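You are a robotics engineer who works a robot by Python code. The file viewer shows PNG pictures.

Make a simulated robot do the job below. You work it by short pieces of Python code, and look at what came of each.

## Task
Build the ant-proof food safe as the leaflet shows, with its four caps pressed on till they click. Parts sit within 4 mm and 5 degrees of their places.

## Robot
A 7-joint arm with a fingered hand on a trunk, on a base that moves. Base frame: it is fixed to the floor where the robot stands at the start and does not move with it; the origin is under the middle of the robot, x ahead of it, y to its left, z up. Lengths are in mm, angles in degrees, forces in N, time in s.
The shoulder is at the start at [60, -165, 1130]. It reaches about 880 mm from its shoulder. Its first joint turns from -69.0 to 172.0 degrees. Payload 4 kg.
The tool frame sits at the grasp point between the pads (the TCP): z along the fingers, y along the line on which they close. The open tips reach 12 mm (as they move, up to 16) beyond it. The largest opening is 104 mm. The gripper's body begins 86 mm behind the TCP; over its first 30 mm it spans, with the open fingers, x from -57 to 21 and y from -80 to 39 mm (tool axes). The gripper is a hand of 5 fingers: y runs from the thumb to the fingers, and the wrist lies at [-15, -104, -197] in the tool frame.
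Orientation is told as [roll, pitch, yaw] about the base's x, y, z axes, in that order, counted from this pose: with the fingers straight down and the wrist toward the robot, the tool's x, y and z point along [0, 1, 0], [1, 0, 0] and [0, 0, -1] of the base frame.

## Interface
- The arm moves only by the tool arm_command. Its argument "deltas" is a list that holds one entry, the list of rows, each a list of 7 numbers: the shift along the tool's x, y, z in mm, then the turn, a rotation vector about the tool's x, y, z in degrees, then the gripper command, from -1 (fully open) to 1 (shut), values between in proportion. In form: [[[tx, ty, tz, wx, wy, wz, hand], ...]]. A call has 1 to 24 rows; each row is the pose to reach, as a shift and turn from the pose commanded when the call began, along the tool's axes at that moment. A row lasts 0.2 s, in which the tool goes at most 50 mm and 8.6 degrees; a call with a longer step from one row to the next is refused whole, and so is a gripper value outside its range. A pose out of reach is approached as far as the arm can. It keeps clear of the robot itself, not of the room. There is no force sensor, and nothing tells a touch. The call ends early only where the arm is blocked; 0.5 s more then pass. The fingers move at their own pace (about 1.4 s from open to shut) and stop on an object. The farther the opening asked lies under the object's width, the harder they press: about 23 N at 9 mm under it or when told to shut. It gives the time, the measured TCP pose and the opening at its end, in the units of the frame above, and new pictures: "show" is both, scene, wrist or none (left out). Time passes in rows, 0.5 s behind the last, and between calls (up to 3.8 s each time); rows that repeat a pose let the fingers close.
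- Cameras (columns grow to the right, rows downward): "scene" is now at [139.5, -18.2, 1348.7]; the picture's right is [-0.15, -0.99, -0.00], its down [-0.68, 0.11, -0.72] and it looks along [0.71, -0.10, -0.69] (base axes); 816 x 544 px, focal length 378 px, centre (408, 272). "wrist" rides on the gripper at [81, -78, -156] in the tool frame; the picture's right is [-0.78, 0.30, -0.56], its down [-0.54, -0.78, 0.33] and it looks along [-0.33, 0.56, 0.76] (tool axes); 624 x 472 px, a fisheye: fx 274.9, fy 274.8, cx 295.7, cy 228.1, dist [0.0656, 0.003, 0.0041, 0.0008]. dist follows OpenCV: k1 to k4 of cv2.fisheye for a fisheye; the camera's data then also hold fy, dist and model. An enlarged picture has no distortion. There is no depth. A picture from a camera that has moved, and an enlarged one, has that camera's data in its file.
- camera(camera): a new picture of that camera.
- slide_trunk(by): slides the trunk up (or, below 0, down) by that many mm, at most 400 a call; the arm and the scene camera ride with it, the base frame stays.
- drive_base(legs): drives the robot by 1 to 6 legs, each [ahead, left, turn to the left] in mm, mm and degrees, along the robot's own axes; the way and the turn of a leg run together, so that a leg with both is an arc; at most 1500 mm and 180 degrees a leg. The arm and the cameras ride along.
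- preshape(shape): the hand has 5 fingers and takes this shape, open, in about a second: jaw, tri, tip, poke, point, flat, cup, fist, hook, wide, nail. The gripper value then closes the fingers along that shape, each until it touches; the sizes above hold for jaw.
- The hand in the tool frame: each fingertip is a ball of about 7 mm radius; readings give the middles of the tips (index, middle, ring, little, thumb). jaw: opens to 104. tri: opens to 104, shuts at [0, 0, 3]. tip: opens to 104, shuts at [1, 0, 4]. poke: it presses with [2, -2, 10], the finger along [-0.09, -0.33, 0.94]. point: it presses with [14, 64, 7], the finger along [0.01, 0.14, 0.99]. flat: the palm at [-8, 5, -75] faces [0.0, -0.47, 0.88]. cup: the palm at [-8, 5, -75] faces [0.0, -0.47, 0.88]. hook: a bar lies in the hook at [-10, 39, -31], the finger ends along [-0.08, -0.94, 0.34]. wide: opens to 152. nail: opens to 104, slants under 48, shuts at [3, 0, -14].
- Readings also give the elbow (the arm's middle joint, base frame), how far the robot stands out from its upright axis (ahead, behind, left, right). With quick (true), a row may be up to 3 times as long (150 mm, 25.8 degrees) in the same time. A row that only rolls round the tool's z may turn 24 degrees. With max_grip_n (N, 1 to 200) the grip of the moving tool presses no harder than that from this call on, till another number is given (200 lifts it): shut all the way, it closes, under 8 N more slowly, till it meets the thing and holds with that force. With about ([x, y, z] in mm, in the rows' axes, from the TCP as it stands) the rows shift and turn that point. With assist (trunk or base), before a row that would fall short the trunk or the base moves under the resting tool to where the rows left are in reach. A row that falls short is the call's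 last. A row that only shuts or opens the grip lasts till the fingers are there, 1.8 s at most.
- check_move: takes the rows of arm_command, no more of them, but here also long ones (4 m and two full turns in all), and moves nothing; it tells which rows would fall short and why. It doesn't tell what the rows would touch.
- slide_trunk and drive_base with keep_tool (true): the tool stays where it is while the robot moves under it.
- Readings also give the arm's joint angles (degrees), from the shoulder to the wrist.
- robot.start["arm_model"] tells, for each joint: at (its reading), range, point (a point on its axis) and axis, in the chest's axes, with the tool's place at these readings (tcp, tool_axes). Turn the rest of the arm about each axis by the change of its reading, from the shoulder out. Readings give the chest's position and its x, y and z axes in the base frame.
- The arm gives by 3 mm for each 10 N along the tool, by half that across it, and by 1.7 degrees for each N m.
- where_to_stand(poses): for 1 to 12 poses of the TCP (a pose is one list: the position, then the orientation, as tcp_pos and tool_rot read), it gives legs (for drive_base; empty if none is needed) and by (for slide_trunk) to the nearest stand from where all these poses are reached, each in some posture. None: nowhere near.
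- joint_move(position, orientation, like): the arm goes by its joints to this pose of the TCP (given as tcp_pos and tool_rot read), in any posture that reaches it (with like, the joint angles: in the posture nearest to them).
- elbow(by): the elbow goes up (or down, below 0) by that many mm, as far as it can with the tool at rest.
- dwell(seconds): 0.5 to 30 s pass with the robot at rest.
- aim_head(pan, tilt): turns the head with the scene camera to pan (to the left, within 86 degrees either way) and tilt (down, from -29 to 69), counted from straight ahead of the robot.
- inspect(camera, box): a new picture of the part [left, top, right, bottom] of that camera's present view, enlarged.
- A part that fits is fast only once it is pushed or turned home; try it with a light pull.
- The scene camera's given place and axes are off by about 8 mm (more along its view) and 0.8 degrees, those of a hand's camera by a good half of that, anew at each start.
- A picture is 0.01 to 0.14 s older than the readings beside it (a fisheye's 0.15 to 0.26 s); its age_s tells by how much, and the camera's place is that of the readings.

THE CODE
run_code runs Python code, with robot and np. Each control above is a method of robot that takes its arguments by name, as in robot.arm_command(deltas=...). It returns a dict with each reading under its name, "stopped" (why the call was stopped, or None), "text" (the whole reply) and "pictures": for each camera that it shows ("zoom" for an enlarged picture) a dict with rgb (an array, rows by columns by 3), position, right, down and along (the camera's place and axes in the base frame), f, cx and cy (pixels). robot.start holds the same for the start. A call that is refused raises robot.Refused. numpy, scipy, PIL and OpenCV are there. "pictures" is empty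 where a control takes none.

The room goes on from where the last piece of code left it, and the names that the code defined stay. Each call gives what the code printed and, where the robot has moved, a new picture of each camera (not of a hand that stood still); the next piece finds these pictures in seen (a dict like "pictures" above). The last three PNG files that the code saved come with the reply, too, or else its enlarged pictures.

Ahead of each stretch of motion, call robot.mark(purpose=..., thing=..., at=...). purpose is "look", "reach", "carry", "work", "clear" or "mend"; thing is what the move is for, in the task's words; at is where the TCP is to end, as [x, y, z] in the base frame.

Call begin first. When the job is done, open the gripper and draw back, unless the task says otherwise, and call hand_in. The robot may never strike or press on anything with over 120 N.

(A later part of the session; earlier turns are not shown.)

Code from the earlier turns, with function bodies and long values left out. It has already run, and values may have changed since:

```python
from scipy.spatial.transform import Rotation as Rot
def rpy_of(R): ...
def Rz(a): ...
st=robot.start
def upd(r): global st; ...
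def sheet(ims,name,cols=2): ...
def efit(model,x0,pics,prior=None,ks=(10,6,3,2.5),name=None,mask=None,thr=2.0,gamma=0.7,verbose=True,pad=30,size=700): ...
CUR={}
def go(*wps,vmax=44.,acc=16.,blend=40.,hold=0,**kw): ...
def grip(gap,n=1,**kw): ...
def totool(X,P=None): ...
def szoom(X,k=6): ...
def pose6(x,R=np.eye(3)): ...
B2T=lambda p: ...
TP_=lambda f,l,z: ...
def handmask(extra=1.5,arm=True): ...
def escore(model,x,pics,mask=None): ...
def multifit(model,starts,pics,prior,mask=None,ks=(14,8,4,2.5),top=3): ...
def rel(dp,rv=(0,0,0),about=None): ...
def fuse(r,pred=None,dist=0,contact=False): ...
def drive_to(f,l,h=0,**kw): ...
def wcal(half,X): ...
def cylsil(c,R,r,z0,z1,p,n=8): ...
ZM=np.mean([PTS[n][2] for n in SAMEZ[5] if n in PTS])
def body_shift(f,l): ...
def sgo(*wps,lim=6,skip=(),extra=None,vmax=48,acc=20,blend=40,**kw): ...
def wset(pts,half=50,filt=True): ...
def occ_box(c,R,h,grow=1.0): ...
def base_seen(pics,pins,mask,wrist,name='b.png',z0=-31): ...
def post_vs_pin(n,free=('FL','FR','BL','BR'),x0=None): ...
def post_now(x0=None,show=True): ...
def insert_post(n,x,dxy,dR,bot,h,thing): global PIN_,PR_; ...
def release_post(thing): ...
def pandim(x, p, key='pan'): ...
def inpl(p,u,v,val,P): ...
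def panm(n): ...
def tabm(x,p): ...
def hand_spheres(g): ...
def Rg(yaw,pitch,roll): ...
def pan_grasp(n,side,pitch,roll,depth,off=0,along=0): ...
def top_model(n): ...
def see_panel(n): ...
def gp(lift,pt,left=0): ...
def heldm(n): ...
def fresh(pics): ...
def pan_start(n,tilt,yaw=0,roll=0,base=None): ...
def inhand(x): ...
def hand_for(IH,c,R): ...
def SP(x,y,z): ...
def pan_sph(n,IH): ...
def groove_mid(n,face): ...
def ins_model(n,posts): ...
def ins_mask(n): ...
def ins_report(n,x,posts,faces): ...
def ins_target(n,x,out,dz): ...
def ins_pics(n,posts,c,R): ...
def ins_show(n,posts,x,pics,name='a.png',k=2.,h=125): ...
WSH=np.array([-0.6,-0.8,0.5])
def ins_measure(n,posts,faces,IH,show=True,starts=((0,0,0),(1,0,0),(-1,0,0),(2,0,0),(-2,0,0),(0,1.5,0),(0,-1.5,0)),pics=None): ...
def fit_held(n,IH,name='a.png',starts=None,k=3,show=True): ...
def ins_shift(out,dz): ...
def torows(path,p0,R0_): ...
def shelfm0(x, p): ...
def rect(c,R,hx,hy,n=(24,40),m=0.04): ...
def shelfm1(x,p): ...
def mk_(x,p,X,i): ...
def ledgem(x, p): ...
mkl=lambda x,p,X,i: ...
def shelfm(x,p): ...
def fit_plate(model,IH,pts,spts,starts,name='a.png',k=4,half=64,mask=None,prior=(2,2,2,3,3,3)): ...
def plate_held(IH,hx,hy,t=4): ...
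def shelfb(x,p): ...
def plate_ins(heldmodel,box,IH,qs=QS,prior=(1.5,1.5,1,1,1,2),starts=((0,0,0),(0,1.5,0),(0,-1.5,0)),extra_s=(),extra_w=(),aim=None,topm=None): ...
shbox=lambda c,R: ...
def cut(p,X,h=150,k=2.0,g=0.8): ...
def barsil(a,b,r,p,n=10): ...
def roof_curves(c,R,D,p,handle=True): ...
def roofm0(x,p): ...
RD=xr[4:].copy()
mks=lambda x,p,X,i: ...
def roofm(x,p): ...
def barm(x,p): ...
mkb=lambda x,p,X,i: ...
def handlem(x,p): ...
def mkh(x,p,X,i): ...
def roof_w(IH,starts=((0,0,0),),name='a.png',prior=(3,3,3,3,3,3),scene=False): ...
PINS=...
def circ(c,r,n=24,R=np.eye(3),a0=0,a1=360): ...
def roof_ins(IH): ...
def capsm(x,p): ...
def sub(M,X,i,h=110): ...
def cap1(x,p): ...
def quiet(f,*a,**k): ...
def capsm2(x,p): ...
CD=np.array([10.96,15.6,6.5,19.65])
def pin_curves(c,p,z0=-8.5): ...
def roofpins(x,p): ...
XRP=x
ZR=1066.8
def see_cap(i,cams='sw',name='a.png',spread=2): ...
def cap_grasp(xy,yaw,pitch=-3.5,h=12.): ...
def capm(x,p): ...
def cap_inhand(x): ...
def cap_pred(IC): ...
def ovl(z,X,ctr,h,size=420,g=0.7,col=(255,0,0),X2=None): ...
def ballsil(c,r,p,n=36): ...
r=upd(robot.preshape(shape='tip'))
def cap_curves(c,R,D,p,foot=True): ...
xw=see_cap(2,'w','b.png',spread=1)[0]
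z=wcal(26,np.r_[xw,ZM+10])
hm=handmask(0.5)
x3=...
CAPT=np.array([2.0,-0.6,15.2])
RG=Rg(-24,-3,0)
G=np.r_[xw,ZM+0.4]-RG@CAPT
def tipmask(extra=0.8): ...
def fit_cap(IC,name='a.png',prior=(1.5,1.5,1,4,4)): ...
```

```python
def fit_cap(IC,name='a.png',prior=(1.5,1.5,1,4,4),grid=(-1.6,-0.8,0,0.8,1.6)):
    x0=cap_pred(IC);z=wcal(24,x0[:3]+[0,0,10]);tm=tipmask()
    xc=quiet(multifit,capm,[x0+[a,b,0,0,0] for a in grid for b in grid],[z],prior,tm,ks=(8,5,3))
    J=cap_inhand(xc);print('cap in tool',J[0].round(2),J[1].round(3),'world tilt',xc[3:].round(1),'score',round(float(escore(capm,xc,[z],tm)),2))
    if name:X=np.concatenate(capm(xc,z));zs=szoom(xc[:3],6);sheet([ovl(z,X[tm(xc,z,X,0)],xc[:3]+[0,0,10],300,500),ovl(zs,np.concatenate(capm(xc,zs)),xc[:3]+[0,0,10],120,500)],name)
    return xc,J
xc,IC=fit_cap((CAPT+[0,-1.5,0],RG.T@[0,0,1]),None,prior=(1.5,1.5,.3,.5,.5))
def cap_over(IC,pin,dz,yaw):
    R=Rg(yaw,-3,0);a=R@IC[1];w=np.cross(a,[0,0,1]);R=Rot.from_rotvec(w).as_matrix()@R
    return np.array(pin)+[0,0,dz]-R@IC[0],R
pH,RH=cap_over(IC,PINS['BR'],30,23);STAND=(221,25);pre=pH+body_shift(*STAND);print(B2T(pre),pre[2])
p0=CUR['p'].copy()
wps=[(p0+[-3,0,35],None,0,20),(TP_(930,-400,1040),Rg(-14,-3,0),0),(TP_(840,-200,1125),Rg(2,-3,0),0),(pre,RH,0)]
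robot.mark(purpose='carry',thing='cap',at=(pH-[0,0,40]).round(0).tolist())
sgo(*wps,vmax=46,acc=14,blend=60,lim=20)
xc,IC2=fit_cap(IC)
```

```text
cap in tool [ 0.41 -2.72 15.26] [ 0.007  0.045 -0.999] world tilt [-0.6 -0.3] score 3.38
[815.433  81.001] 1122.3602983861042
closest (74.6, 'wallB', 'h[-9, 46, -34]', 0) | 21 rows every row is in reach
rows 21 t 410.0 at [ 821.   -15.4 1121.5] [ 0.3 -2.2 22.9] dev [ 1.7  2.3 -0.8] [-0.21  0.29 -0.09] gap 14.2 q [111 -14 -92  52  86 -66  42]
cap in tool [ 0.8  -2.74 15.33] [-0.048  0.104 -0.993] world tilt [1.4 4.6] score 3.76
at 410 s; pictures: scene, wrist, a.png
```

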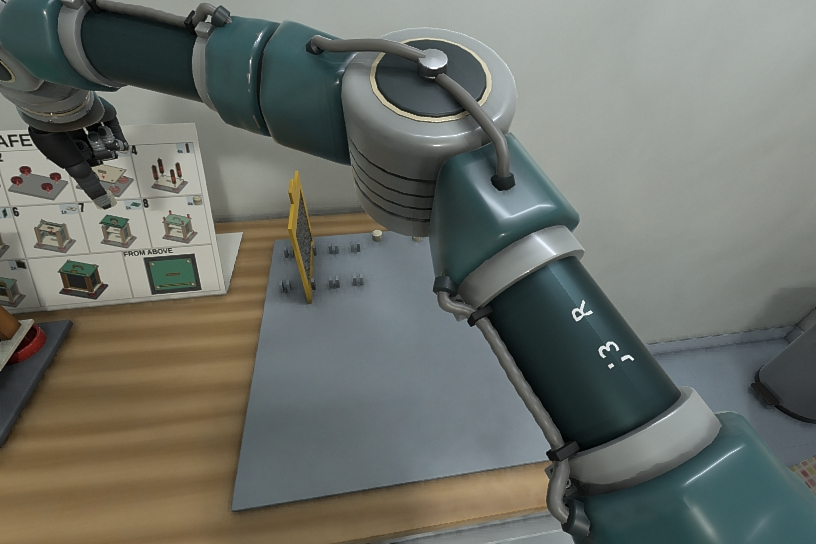

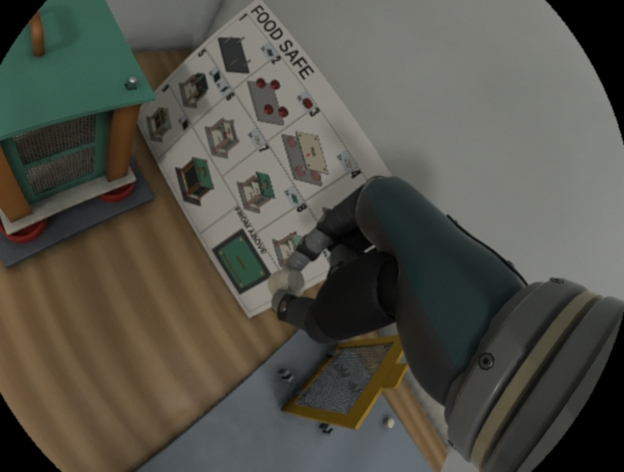

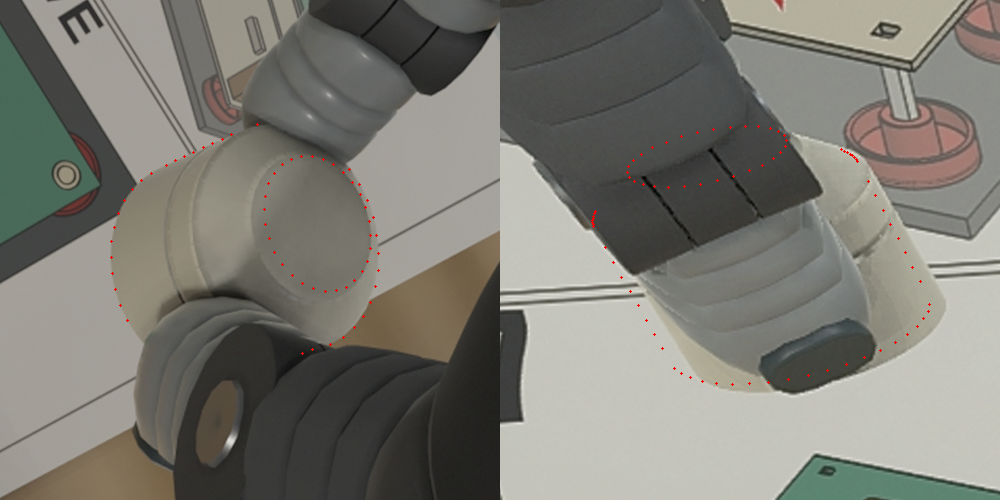

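```python
drive_to(*STAND)
ICm=(IC2[0]-[0.7,0,0],(IC[1]+IC2[1])/np.linalg.norm(IC[1]+IC2[1]))
p,R=cap_over(ICm,PINS['BR'],10,23);print((p-CUR['p']).round(1),rpy_of(R))
sgo((p+[0,0,8],R,0),(p,R,0),vmax=9,acc=5,blend=4,hold=4,lim=5)
def cap_ins(IC,q,name='a.png',grid=(-1,0,1),show_pin=True):
    x0=cap_pred(IC);pin=PINS[q];tm=tipmask();hm=handmask(1)
    zs=szoom((x0[:3]+pin)/2,6);zw=wcal(30,(x0[:3]+[0,0,10]+pin)/2);zw2=wcal(60,pin);zw['isw']=zw2['isw']=True
    rc=np.r_[XRP[:2],ZR];Rr=Rz(XRP[3])
    def mod(x,p):
        # x: cap 0..4, pin 5..7, roof dx dy dz dyaw 8..11, wrist shift 12..14
        L=capm(x[:5],p);p['nheld']=sum(len(l) for l in L)
        L+=pin_curves(np.array(x[5:8]),p)+roof_curves(rc+x[8:11],Rz(x[11])@Rr,RD,p,handle=False)
        return [l+x[-3:] for l in L] if p.get('isw') else L
    def mk(x,p,X,i):
        ok=tm(x,p,X,i);k=p['nheld'];sh=x[-3:] if p.get('isw') else 0;c,R=pose6(np.r_[x[:5],0]);ok[k:]&=hm(x,p,X[k:],i)
        # hidden by the cap
        o=(p['position']-c-sh)@R;D=(X[k:]-c-sh)@R-o;t=np.linspace(0.6,0.999,160)[:,None,None];Q=o+t*D[None]
        ok[k:]&=~((np.hypot(Q[...,0],Q[...,1])<11.6)&(Q[...,2]>-0.6)&(Q[...,2]<19)).any(0)
        # roof hole edge hidden by the pin
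        n=k+32;o=p['position']-x[5:8]-sh;D=X[n:]-x[5:8]-sh-o;t=np.linspace(0.9,0.9995,120)[:,None,None];Q=o+t*D[None]
        ok[n:]&=~((np.hypot(Q[...,0],Q[...,1])<4.5)&(Q[...,2]<0.3)).any(0)
        return ok
    P=[zs,zw,zw2];pr=[1.5,1.5,1,4,4,1,1,.3,1,1,.3,.3,1.5,1.5,1.2];res=[]
    for a in grid:
        for b in grid:
            d=np.array([a,b,0.]);w=np.array([a,b,0])*0
            for w in(WSH*0,):
                xx=np.r_[x0[:3],x0[3:],pin,0,0,0,0,w];xx[:3]+=d;xx[-3:]-=d
                x=efit(mod,xx,P,prior=pr,mask=mk,ks=(14,8,4,2.5),verbose=False);res.append((escore(mod,x,P,mk),x))
    res.sort(key=lambda r:-r[0]);print([round(float(r[0]),2) for r in res])
    x=efit(mod,res[0][1],P,prior=pr,mask=mk,ks=(4,2.5))
    ims=[]
    for z,h in((zs,130),(zw,310)):
        X=np.concatenate(mod(x,z));ims.append(ovl(z,X[mk(x,z,X,0)],(x[:3]+[0,0,8]+x[5:8])/2,h,700))
    sheet(ims,name);J=cap_inhand(x[:5]+np.r_[x[-3:],0,0])
    print('cap in tool (wrist)',J[0].round(2),J[1].round(3),'tilt',x[3:5].round(1),'| pin - cap',(x[5:8]-x[:3]).round(2),'pin moved',(x[5:8]-pin).round(2),'wsh',x[-3:].round(2))
    return x,J
xj,J=cap_ins(IC2,'BR')
```

```text
t 412.3 base [219.4  23.2] 0.3 tcp [ 844.3  217.8 1121.6] [812.  317.8] [ 0.37 -2.28 22.87] gap 14.2 None
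[  0.2   0.2 -19.1] [-1.185 -4.258 23.075]
closest (14.6, 'SpinBR', 'h[0, -17, 3]', 3) | 4 rows every row is in reach
rows 8 t 414.7 at [ 844.7  216.7 1102.3] [-1.2 -4.3 23.1] dev [ 0.2 -2.7 -0.3] [-0.05 -0.04 -0.04] gap 14.2 q [110 -13 -94  57  82 -63  46]
[1.3, 1.29, 1.29, 1.27, 1.26, 1.22, 1.18, 1.17, 1.16]
fit [ 844.83  215.27 1084.9     1.37    1.75  842.67  216.71 1077.37    0.31   -0.35   -0.01   -0.15   -1.73    1.3     1.88] sd [0.37 0.19 0.24 0.45 0.75 0.31 0.17 0.21 0.38 0.2  0.2  0.14 0.39 0.19 0.41] n [110, 71, 86] med 0.5 in 0.86
cap in tool (wrist) [ 0.81 -2.64 15.37] [-0.055  0.093 -0.994] tilt [1.4 1.7] | pin - cap [-2.16  1.43 -7.53] pin moved [-0.51 -0.46  0.37] wsh [-1.73  1.3   1.88]
at 415 s; pictures: scene, wrist, a.png
```

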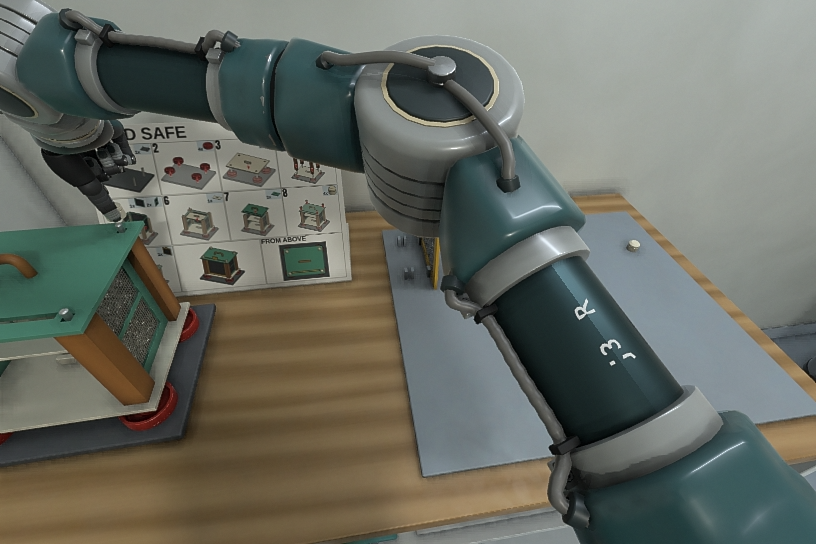

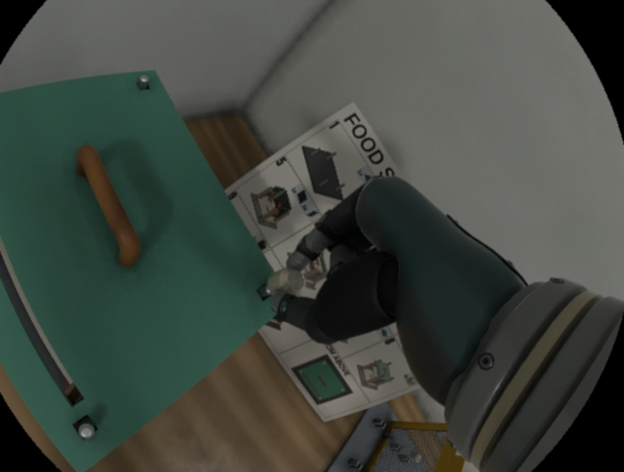

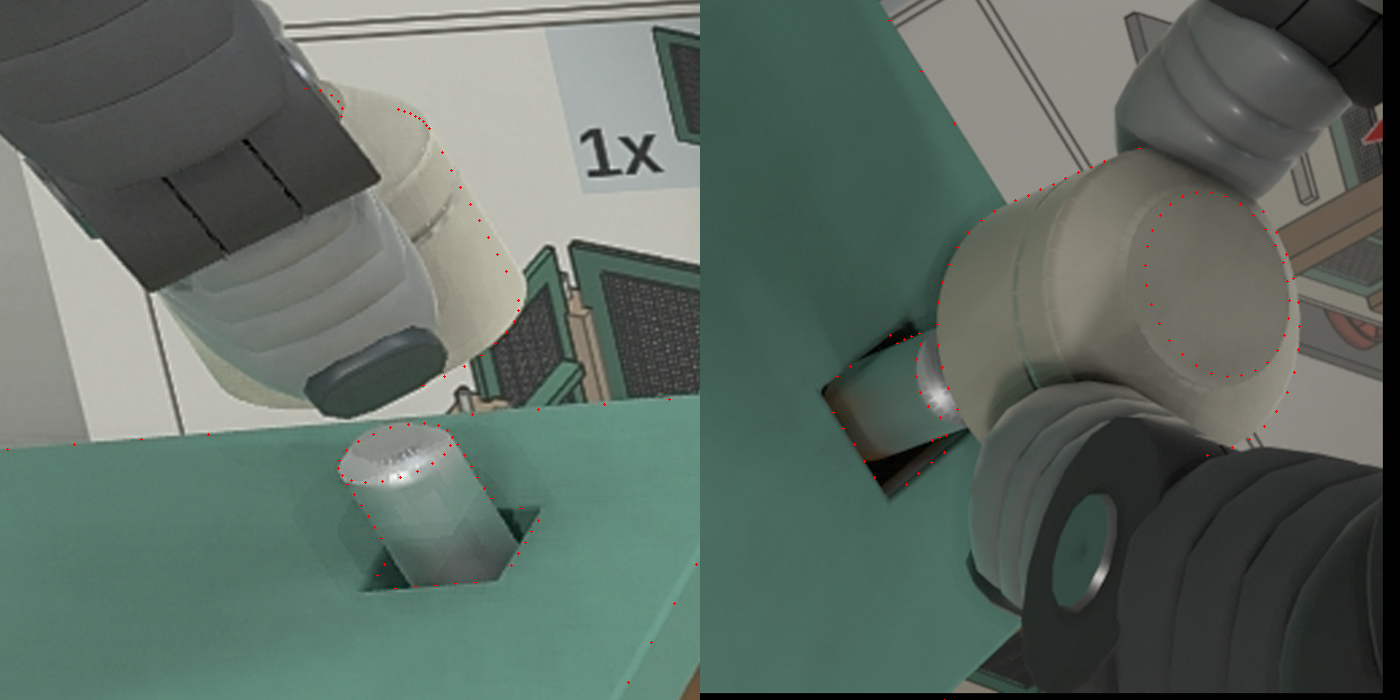

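```python
def tipmask(extra=0.5):
    ft=np.array(st['fingertips']);a=ft[0]+[1.3,0,0];b=ft[4]+[1.3,0,0]
    S=[(*(a+t*np.array([0,10,-11])),7+t*0.8) for t in np.linspace(0,1,5)]+[(*(a+[0,10,-11]+t*np.array([4,14,-27])),8.2) for t in np.linspace(0,1,7)]
    S+=[(*(b+t*np.array([0,-16,-22])),7.3+t*2.5) for t in np.linspace(0,1,8)]
    S=np.array(S);rr=S[:,3]+extra
    def m(x,p,X,ip):
        Cn=CUR['p']+S[:,:3]@CUR['R'].T
        if len(x)==15 and not p.get('isw'):Cn=Cn-x[-3:]
        o=p['position'];D=X-o;L=np.linalg.norm(D,axis=1);D/=L[:,None];t=D@(Cn-o).T;dd=np.sqrt(np.maximum(((Cn-o)**2).sum(1)[None]-t**2,0))
        tin=t-np.sqrt(np.maximum(rr[None]**2-dd**2,0))
        return ~((dd<rr[None])&(tin<L[:,None]+1)).any(1)
    return m
xj,J=cap_ins(IC2,'BR',grid=(-1.5,0,1.5))
```

```text
[1.33, 1.32, 1.29, 1.28, 1.25, 1.19, 1.17, 1.16, 1.16]
fit [ 845.    215.25 1084.87    1.35    1.62  842.79  216.72 1077.43    0.34   -0.41   -0.05   -0.09   -1.9     1.32    1.93] sd [0.36 0.19 0.25 0.44 0.73 0.31 0.17 0.2  0.38 0.19 0.2  0.14 0.38 0.19 0.41] n [111, 74, 91] med 0.48 in 0.84
cap in tool (wrist) [ 0.81 -2.64 15.35] [-0.054  0.091 -0.994] tilt [1.3 1.6] | pin - cap [-2.22  1.46 -7.45] pin moved [-0.39 -0.45  0.43] wsh [-1.9   1.32  1.93]
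at 415 s; pictures: a.png
```

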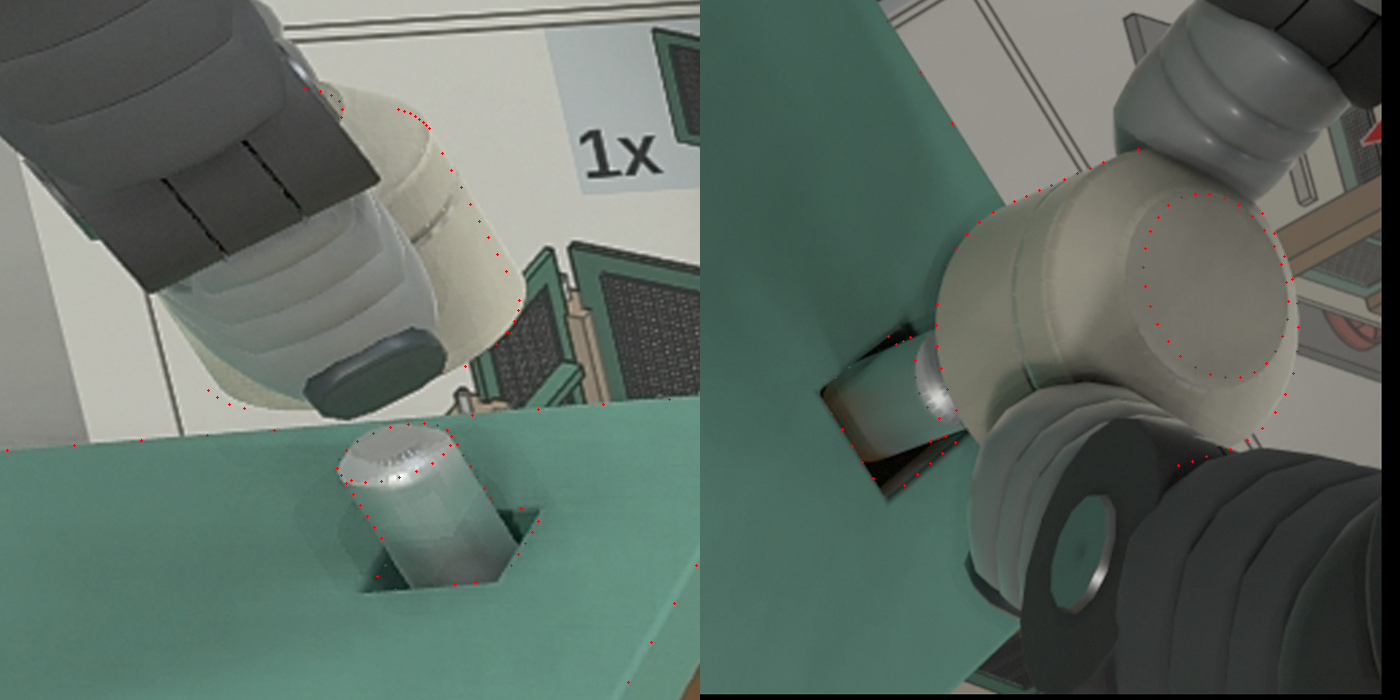

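```python
cb=xj[:3].copy()
p,R=rel([-2.4,1.75,-3.5],(-1.0,-1.2,0),about=cb+xj[-3:])
go((p,R,0),(p-[0,0,9.2],R,0),vmax=2.2,acc=2,blend=0.5,hold=2,contact=True)
def cap_look(q,name='a.png'):
    c=np.r_[PINS[q][:2],ZR+8];zs=szoom(c,6);zw=wcal(26,c)
    sheet([ovl(zs,None,c,120,700),ovl(zw,None,c,310,700)],name);return zs,zw
xj2,J2=cap_ins(J,'BR',grid=(0,))
print(st['fingertips'])
```

```text
rows 10 t 416.7 at [ 841.9  218.7 1089.7] [-2.6 -5.  23.2] dev [ 1.4 -1.4 -0.2] [-0.06 -0.04  0.06] gap 14.2 q [108 -13 -94  60  77 -64  48]
[1.03]
fit [ 841.84  216.29 1073.86    1.07   -1.7   843.18  217.16 1077.      0.14   -0.68    0.06    0.02   -1.26    2.37    0.76] sd [0.42 0.23 0.28 0.44 0.53 1.   1.   0.3  0.43 0.21 0.24 0.15 0.46 0.25 0.42] n [78, 51, 67] med 0.4 in 0.85
cap in tool (wrist) [ 1.13 -2.57 14.83] [-0.051  0.052 -0.997] tilt [ 1.1 -1.7] | pin - cap [1.34 0.88 3.14] pin moved [0. 0. 0.] wsh [-1.26  2.37  0.76]
[[0.6, 14.4, 3.4], [-8.2, -1.3, -59.5], [-25.0, -5.1, -66.5], [-37.1, -4.8, -69.9], [-0.2, -17.5, 3.9]]
at 417 s; pictures: scene, wrist, a.png
```

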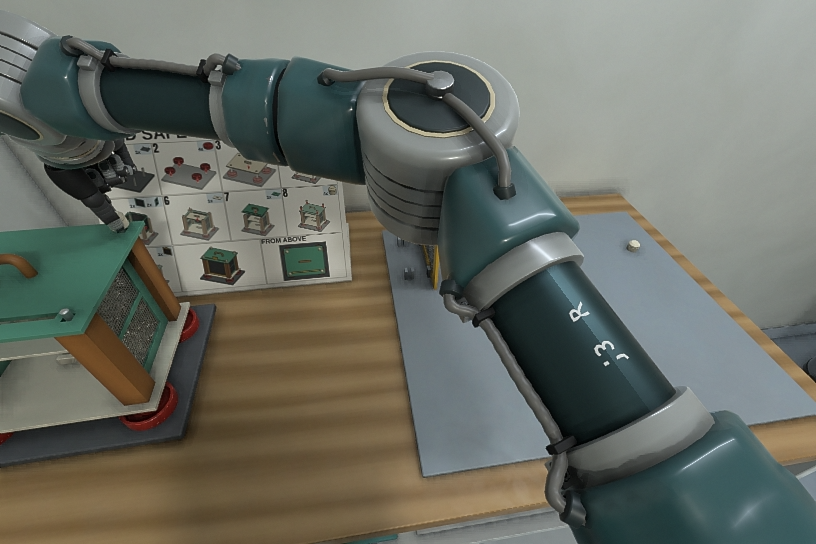

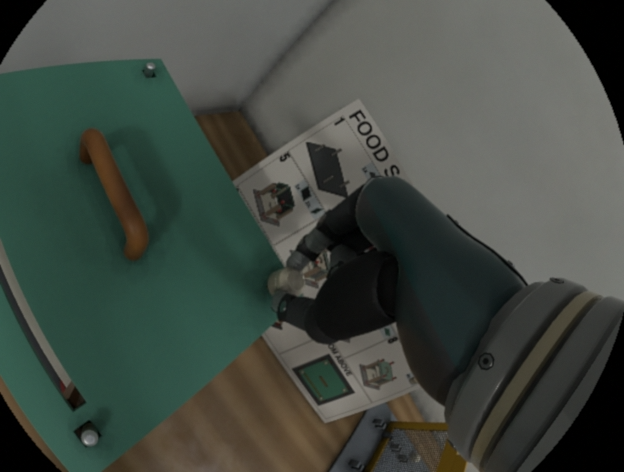

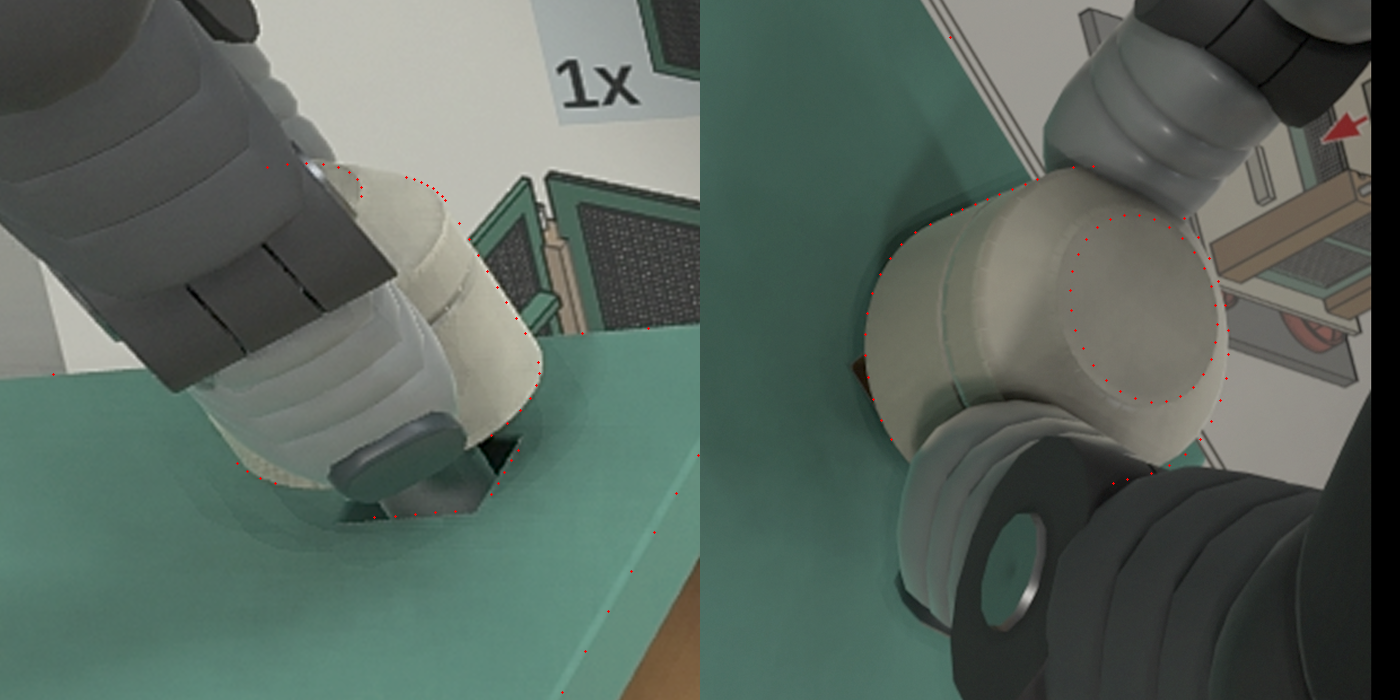

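```python
robot.mark(purpose='work',thing='cap',at=(CUR['p']-[0,0,10]).round(0).tolist())
p0=CUR['p'].copy()
go((p0-[0,0,10],None,0),vmax=2.5,acc=3,hold=2,contact=True)
xj2,J2=cap_ins(J,'BR',grid=(0,))
print(st['fingertips'],st['tcp_pos'])
```

```text
rows 7 t 418.2 at [ 841.9  218.7 1079.7] [-2.6 -5.  23.2] dev [ 0.  -2.1  2.8] [ 0.05 -0.17  0.06] gap 14.2 q [108 -13 -94  60  76 -64  49]
[0.84]
fit [ 841.13  218.86 1064.51   -0.02   -2.25  843.18  217.16 1077.     -0.03   -0.82   -0.06    0.22    0.19   -0.18    0.11] sd [0.77 0.41 0.5  0.38 0.3  1.   1.   0.3  0.49 0.29 0.27 0.19 0.77 0.43 0.56] n [58, 44, 54] med 0.3 in 0.87
cap in tool (wrist) [ 0.86 -1.89 14.9 ] [-0.03   0.051 -0.998] tilt [-0.  -2.3] | pin - cap [ 2.05 -1.69 12.49] pin moved [0. 0. 0.] wsh [ 0.19 -0.18  0.11]
[[0.6, 14.4, 3.4], [-8.2, -1.3, -59.5], [-25.0, -5.1, -66.5], [-37.1, -4.8, -69.9], [-0.1, -15.5, 3.2]] [841.6, 217.0, 1082.3]
at 418 s; pictures: scene, wrist, a.png
```

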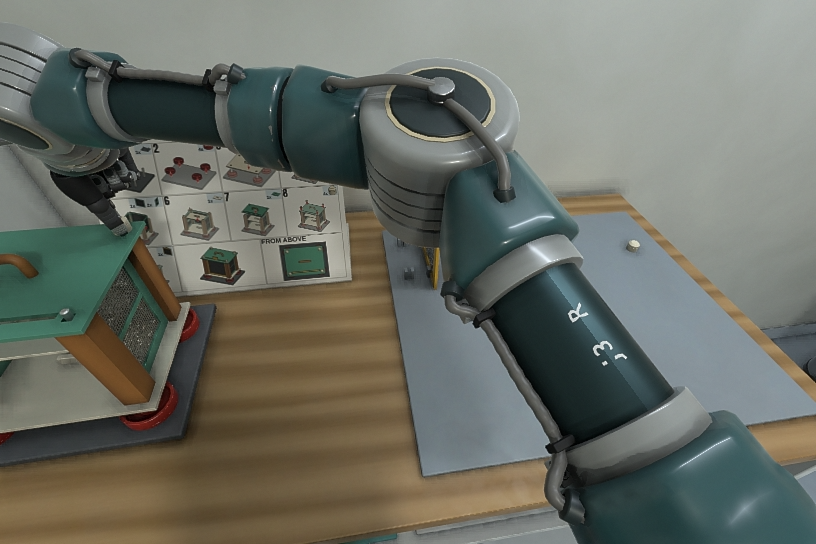

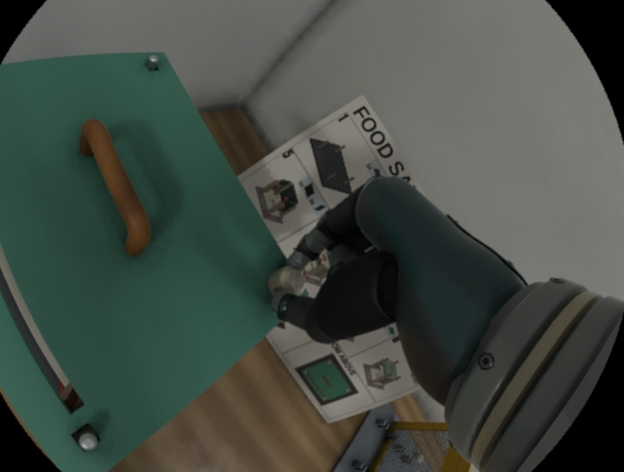

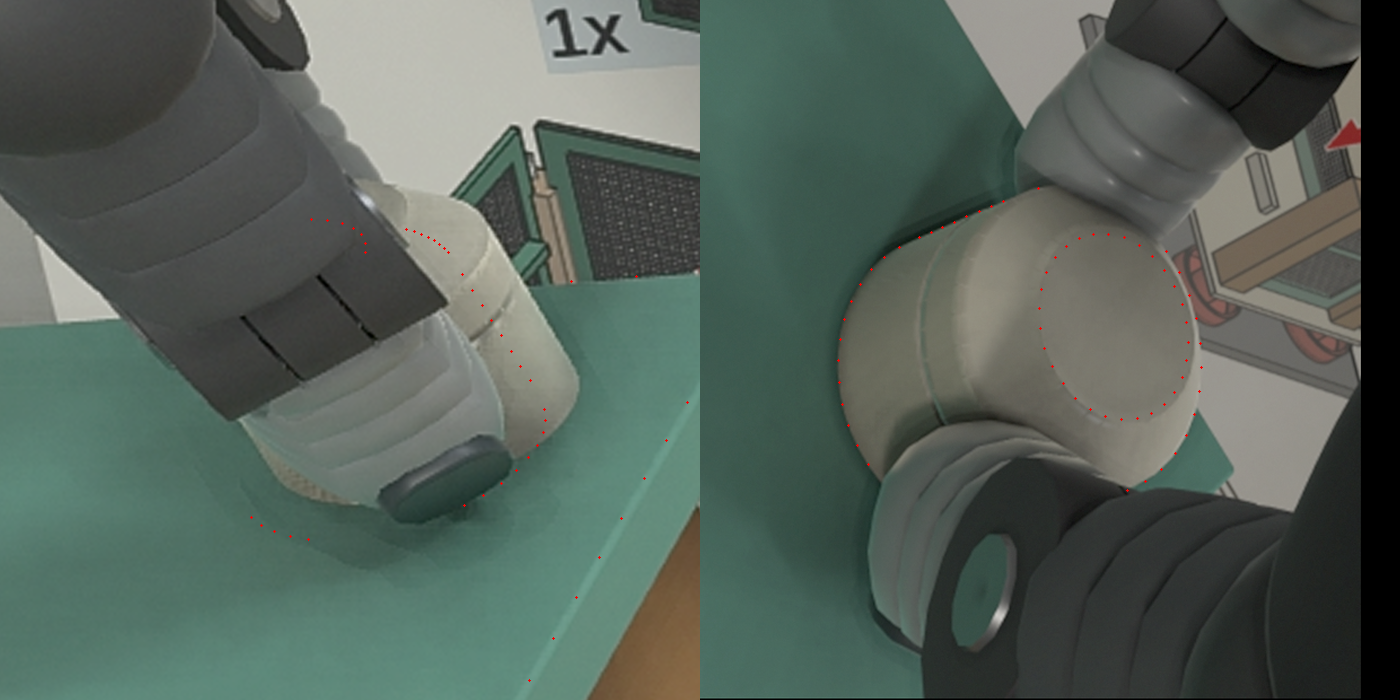

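```python
def cap_seat(q,name='a.png',held=True,zs0=(0,1,2.5,4)):
    keep=CUR['p'].copy(),CUR['R'].copy();CUR['p'],CUR['R']=CUR['pm'].copy(),CUR['Rm'].copy()
    try:
        pin=PINS[q];c=np.r_[pin[:2],ZR+9];tm=tipmask();hm=handmask(1);zs=szoom(c,6);W=wset([c],28)+wset([c],60)+wset([SP(0,0,1070)],64)
        for w in W:w['isw']=True
        rc=np.r_[XRP[:2],ZR];Rr=Rz(XRP[3])
        def mod(x,p):
            L=capm(np.r_[x[:2],ZR+x[10]+x[2],x[3:5]],p);p['nheld']=sum(len(l) for l in L)
            RL=roof_curves(rc+x[8:11],Rz(x[11])@Rr,RD,p);L+=RL[:4]+RL[20:]
            return [l+x[-3:] for l in L] if p.get('isw') else L
        def mk(x,p,X,i):
            ok=tm(x,p,X,i);k=p['nheld'];sh=x[-3:] if p.get('isw') else 0;ok[k:]&=hm(x,p,X[k:],i)
            for qq in PINS:ok[k:]&=occ_box(np.r_[PINS[qq][:2],ZR+10]+sh,np.eye(3),[11,11,10],0.5)(x,p,X[k:],i)
            return ok
        P=[zs]+W;pr=[.7,.7,3,1.5,1.5,1,1,1,1,1,.2,.3,1.5,1.5,1.5];res=[]
        for z0 in zs0:
            for w in([0,0,0],[-1,1,0],[-1,-1,1],[1,1,0]):
                xx=np.r_[pin[:2],z0,0,0,0,0,0,0,0,0,0,w];x=efit(mod,xx,P,prior=pr,mask=mk,ks=(14,8,4,2.5),verbose=False);res.append((escore(mod,x,P,mk),x))
        res.sort(key=lambda r:-r[0]);print([(round(float(r[0]),2),round(float(r[1][2]),1)) for r in res[:6]])
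        x=efit(mod,res[0][1],P,prior=pr,mask=mk,ks=(4,2.5),verbose=False);ims=[]
        for z,h in((zs,110),)+(((W[0],310),) if W else ()):
            X=np.concatenate(mod(x,z));ims.append(ovl(z,X[mk(x,z,X,0)],c,h,640))
        sheet(ims,name);print(q,'gap over roof %.2f'%x[2],'off pin',(x[:2]-pin[:2]).round(2),'tilt',x[3:5].round(1),'roof',x[8:12].round(2),'wsh',x[-3:].round(2),'cap in tool',totool(np.r_[x[:2],ZR+x[10]+x[2]]+x[-3:]).round(2))
    finally:CUR['p'],CUR['R']=keep
    return x
x=cap_seat('BR')
```

```text
[(1.04, -0.5), (1.02, -0.5), (1.01, -0.9), (0.95, -0.7), (0.94, -1.2), (0.9, -0.3)]
BR gap over roof -0.54 off pin [-0.52 -0.85] tilt [1.  1.5] roof [ 0.43 -1.01 -0.12 -0.24] wsh [-1.51  0.28  1.11] cap in tool [ 1.   -2.11 15.07]
at 418 s; pictures: a.png
```

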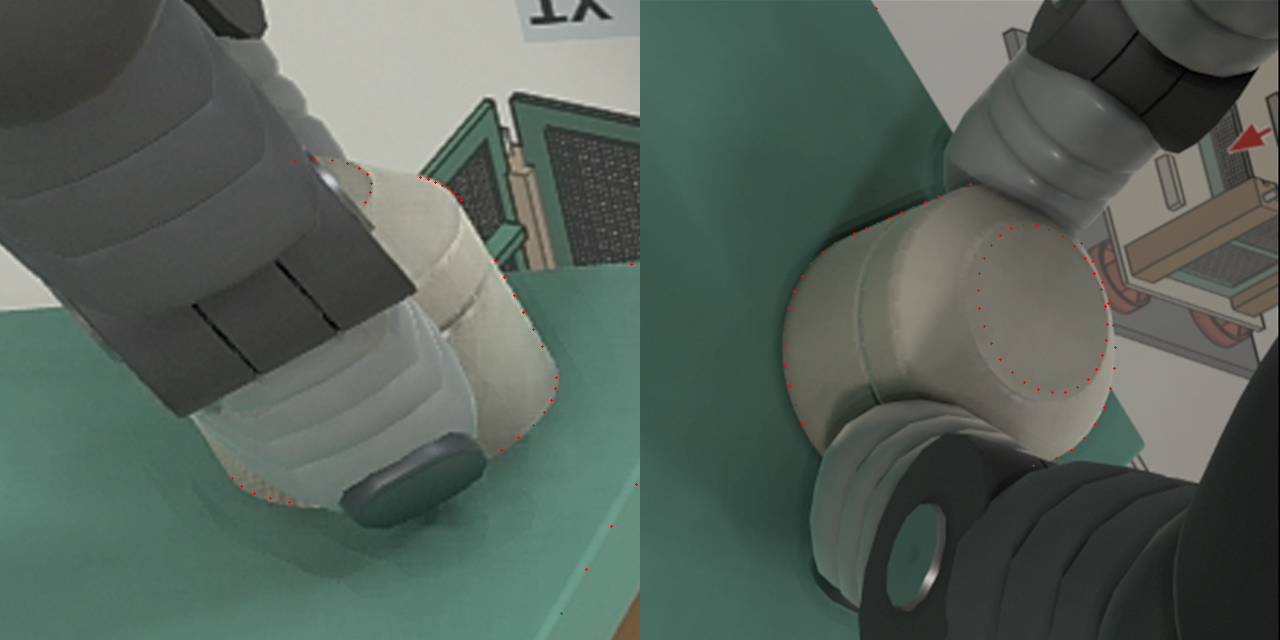

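```python
p0=CUR['p'].copy()
go((p0-[0,0,5.5],None,0),vmax=2,acc=3,hold=2,contact=True,max_grip_n=22)
print(st['fingertips'],st['tcp_pos'])
x=cap_seat('BR')
```

```text
rows 6 t 419.5 at [ 841.9  218.7 1074.2] [-2.6 -5.  23.2] dev [ 0.4 -3.   7.6] [ 0.12 -0.31 -0.04] gap 13.9 q [107 -13 -94  60  76 -63  49]
[[0.6, 14.4, 3.4], [-8.1, -1.4, -58.6], [-25.0, -5.1, -66.5], [-37.1, -4.8, -69.9], [-0.3, -15.1, 2.9]] [842.4, 216.9, 1081.3]
[(1.03, -0.2), (1.03, -0.2), (1.0, -0.3), (0.95, -0.6), (0.89, 2.5), (0.89, -1.7)]
BR gap over roof -0.17 off pin [-0.18 -0.66] tilt [-0.2 -1.6] roof [ 0.29 -0.63 -0.07 -0.05] wsh [-0.66 -0.68  0.89] cap in tool [ 0.72 -1.24 14.2 ]
at 420 s; pictures: scene, wrist, a.png
```

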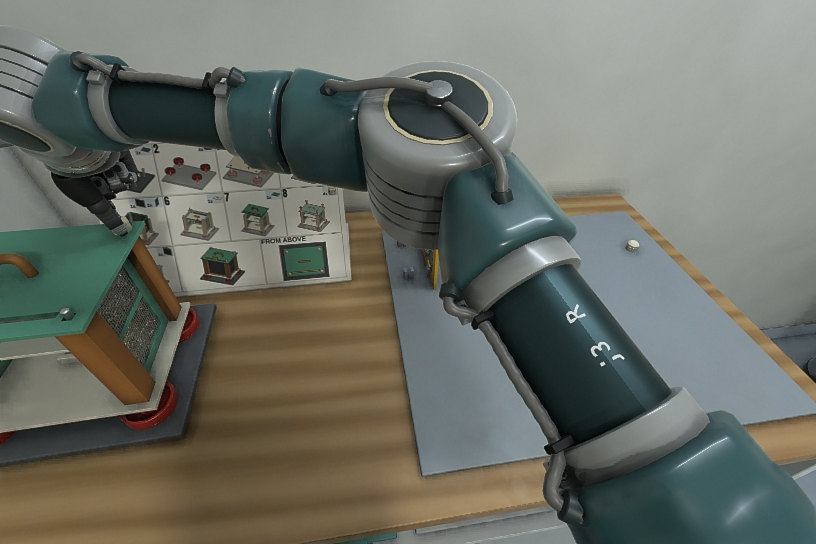

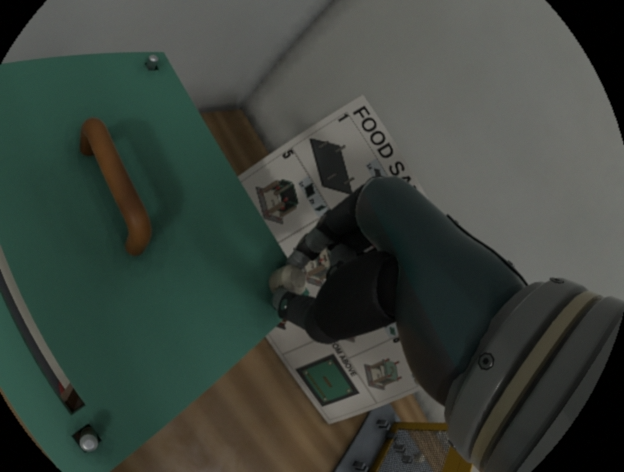

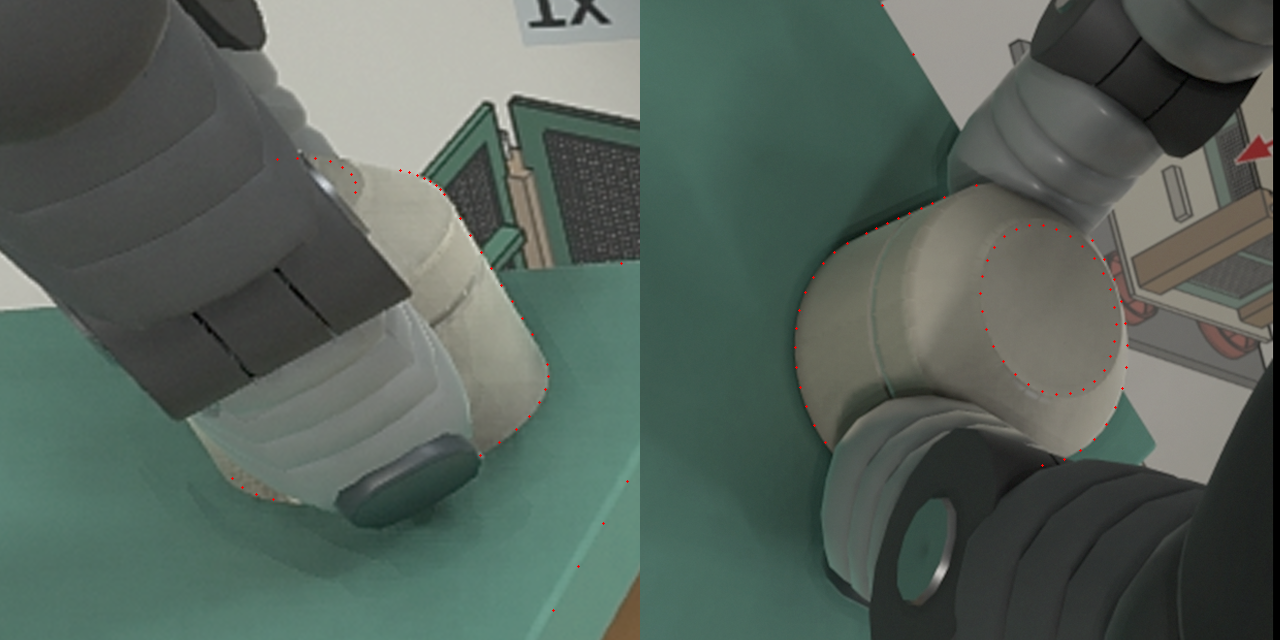

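```python
p0=CUR['p'].copy();zc0=szoom(PINS['BR']-[0,0,10],6);zp0=szoom(SP(70,-100,905),6)
go((p0+[0,0,7.8],None,0,4),(p0+[0,0,11],None,0,1.6),acc=3,blend=0.5,hold=2,contact=True,max_grip_n=10)
print(st['fingertips'],st['tcp_pos'])
zc1=szoom(PINS['BR']-[0,0,10],6);zp1=szoom(SP(70,-100,905),6)
sheet([ovl(z,None,PINS['BR']-[0,0,14],130,500) for z in(zc0,zc1)]+[ovl(z,None,SP(70,-100,905),130,500) for z in(zp0,zp1)],'b.png')
x=cap_seat('BR')
```

```text
rows 7 t 421.0 at [ 841.9  218.7 1085.2] [-2.6 -5.  23.2] dev [ 0.5 -0.5 -1. ] [-0.06 -0.15  0.09] gap 14.5 q [108 -13 -94  60  76 -64  49]
[[1.0, 13.8, 4.1], [-8.1, -1.5, -58.8], [-25.0, -5.1, -66.5], [-37.1, -4.8, -69.9], [1.3, -16.6, 3.1]] [842.2, 217.6, 1083.2]
[(1.02, -0.6), (1.02, -0.5), (1.02, -0.5), (1.02, -0.5), (1.01, -0.5), (1.01, -0.7)]
BR gap over roof -0.70 off pin [-0.89  0.75] tilt [0.6 1.7] roof [ 0.21 -0.23  0.03 -0.11] wsh [-0.9   0.85  2.01] cap in tool [ 1.66 -2.18 15.77]
at 421 s; pictures: scene, wrist, b.png, a.png
```

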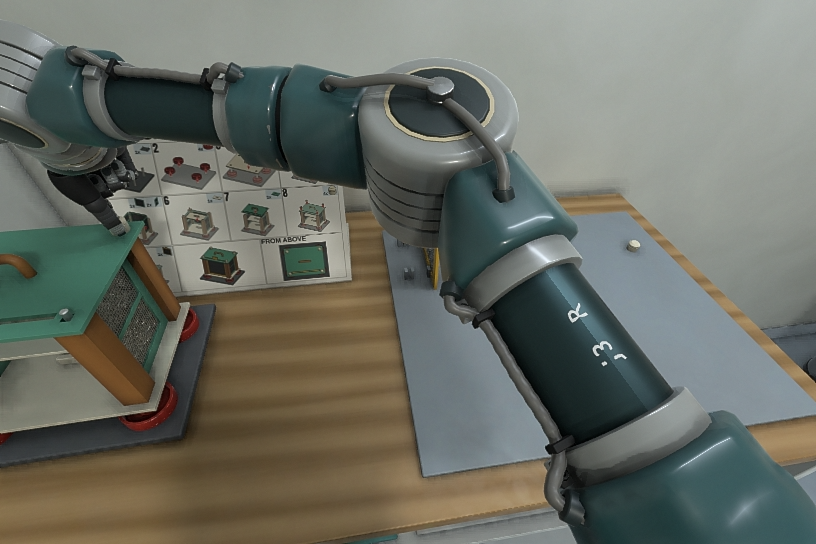

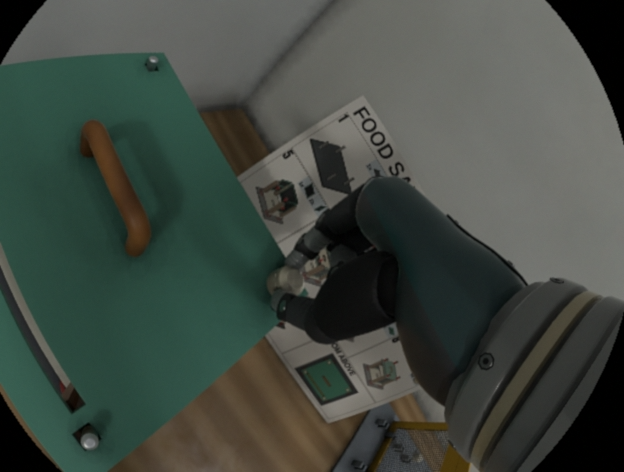

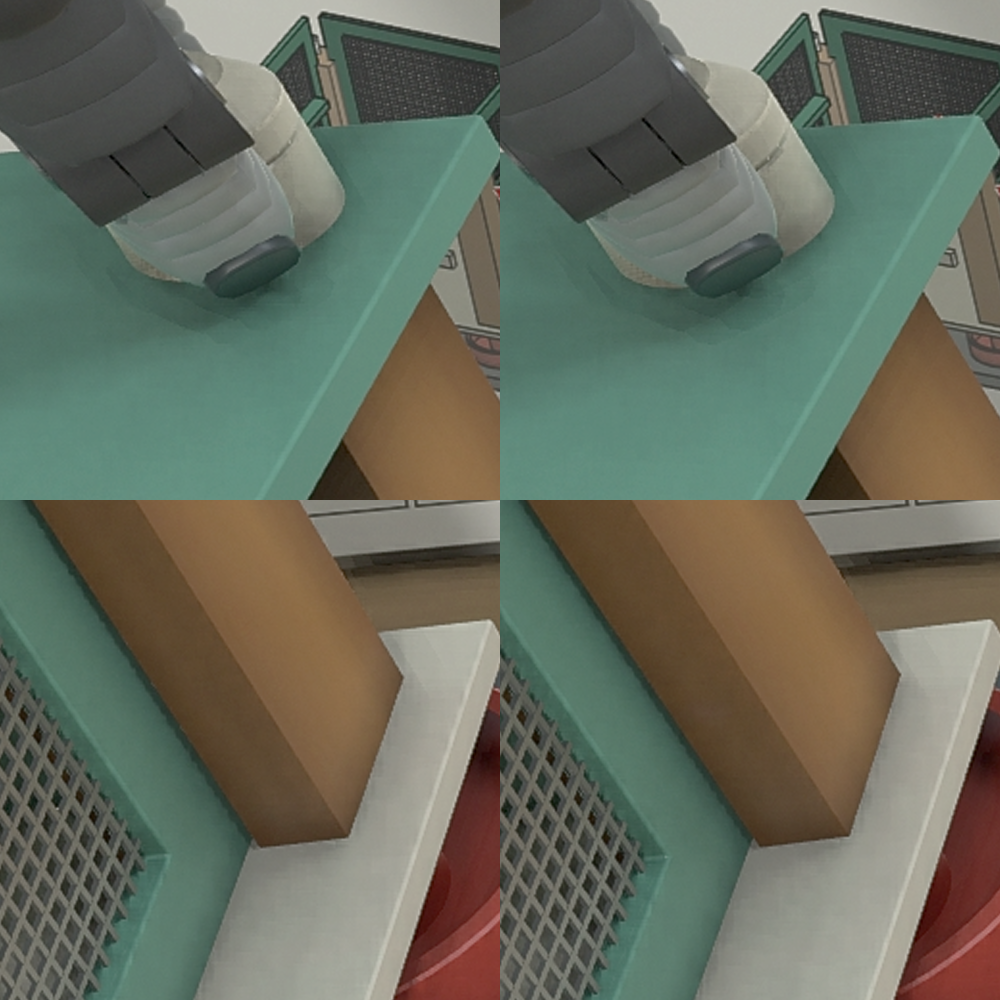

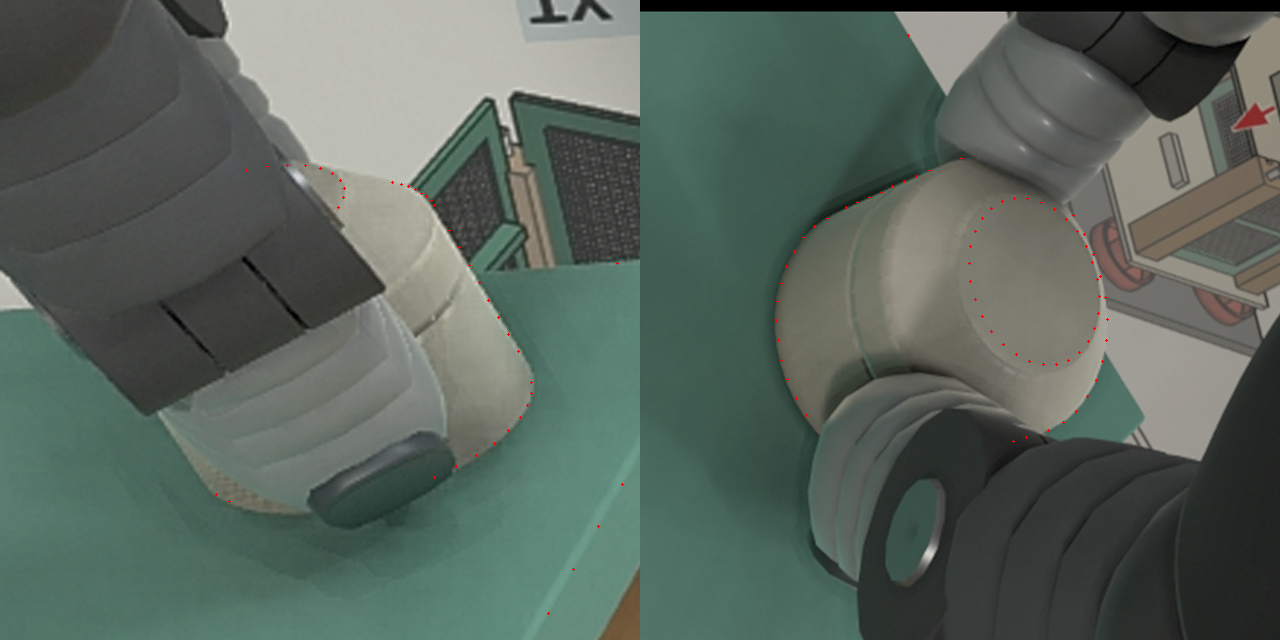

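```python
p0=CUR['p'].copy()
go((p0+[0.3,-0.6,2.2],None,0),vmax=1.5,acc=3,hold=2,contact=True)
print(st['fingertips'],st['tcp_pos'])
zc2=szoom(PINS['BR']-[0,0,10],6);zp2=szoom(SP(70,-100,905),6)
sheet([ovl(z,None,PINS['BR']-[0,0,14],130,500) for z in(zc1,zc2)]+[ovl(z,None,SP(70,-100,905),130,500) for z in(zp1,zp2)],'b.png')
x=cap_seat('BR')
```

```text
rows 4 t 421.9 at [ 842.2  218.1 1087.4] [-2.6 -5.  23.2] dev [ 0.2 -1.4 -0.6] [-0.09  0.02  0.09] gap 14.4 q [108 -13 -93  60  76 -64  48]
[[1.0, 13.8, 4.1], [-8.1, -1.5, -58.8], [-25.0, -5.1, -66.5], [-37.1, -4.8, -69.9], [0.9, -16.7, 3.3]] [842.4, 217.4, 1087.2]
[(0.94, 2.6), (0.94, 2.8), (0.94, 2.9), (0.93, 3.0), (0.92, 1.8), (0.92, 3.0)]
BR gap over roof 2.63 off pin [-1.01 -0.1 ] tilt [ 0.4 -2.1] roof [ 1.25 -1.14 -0.04 -0.11] wsh [-2.21  0.53  2.73] cap in tool [ 2.39 -3.19 14.26]
at 422 s; pictures: scene, wrist, b.png, a.png
```

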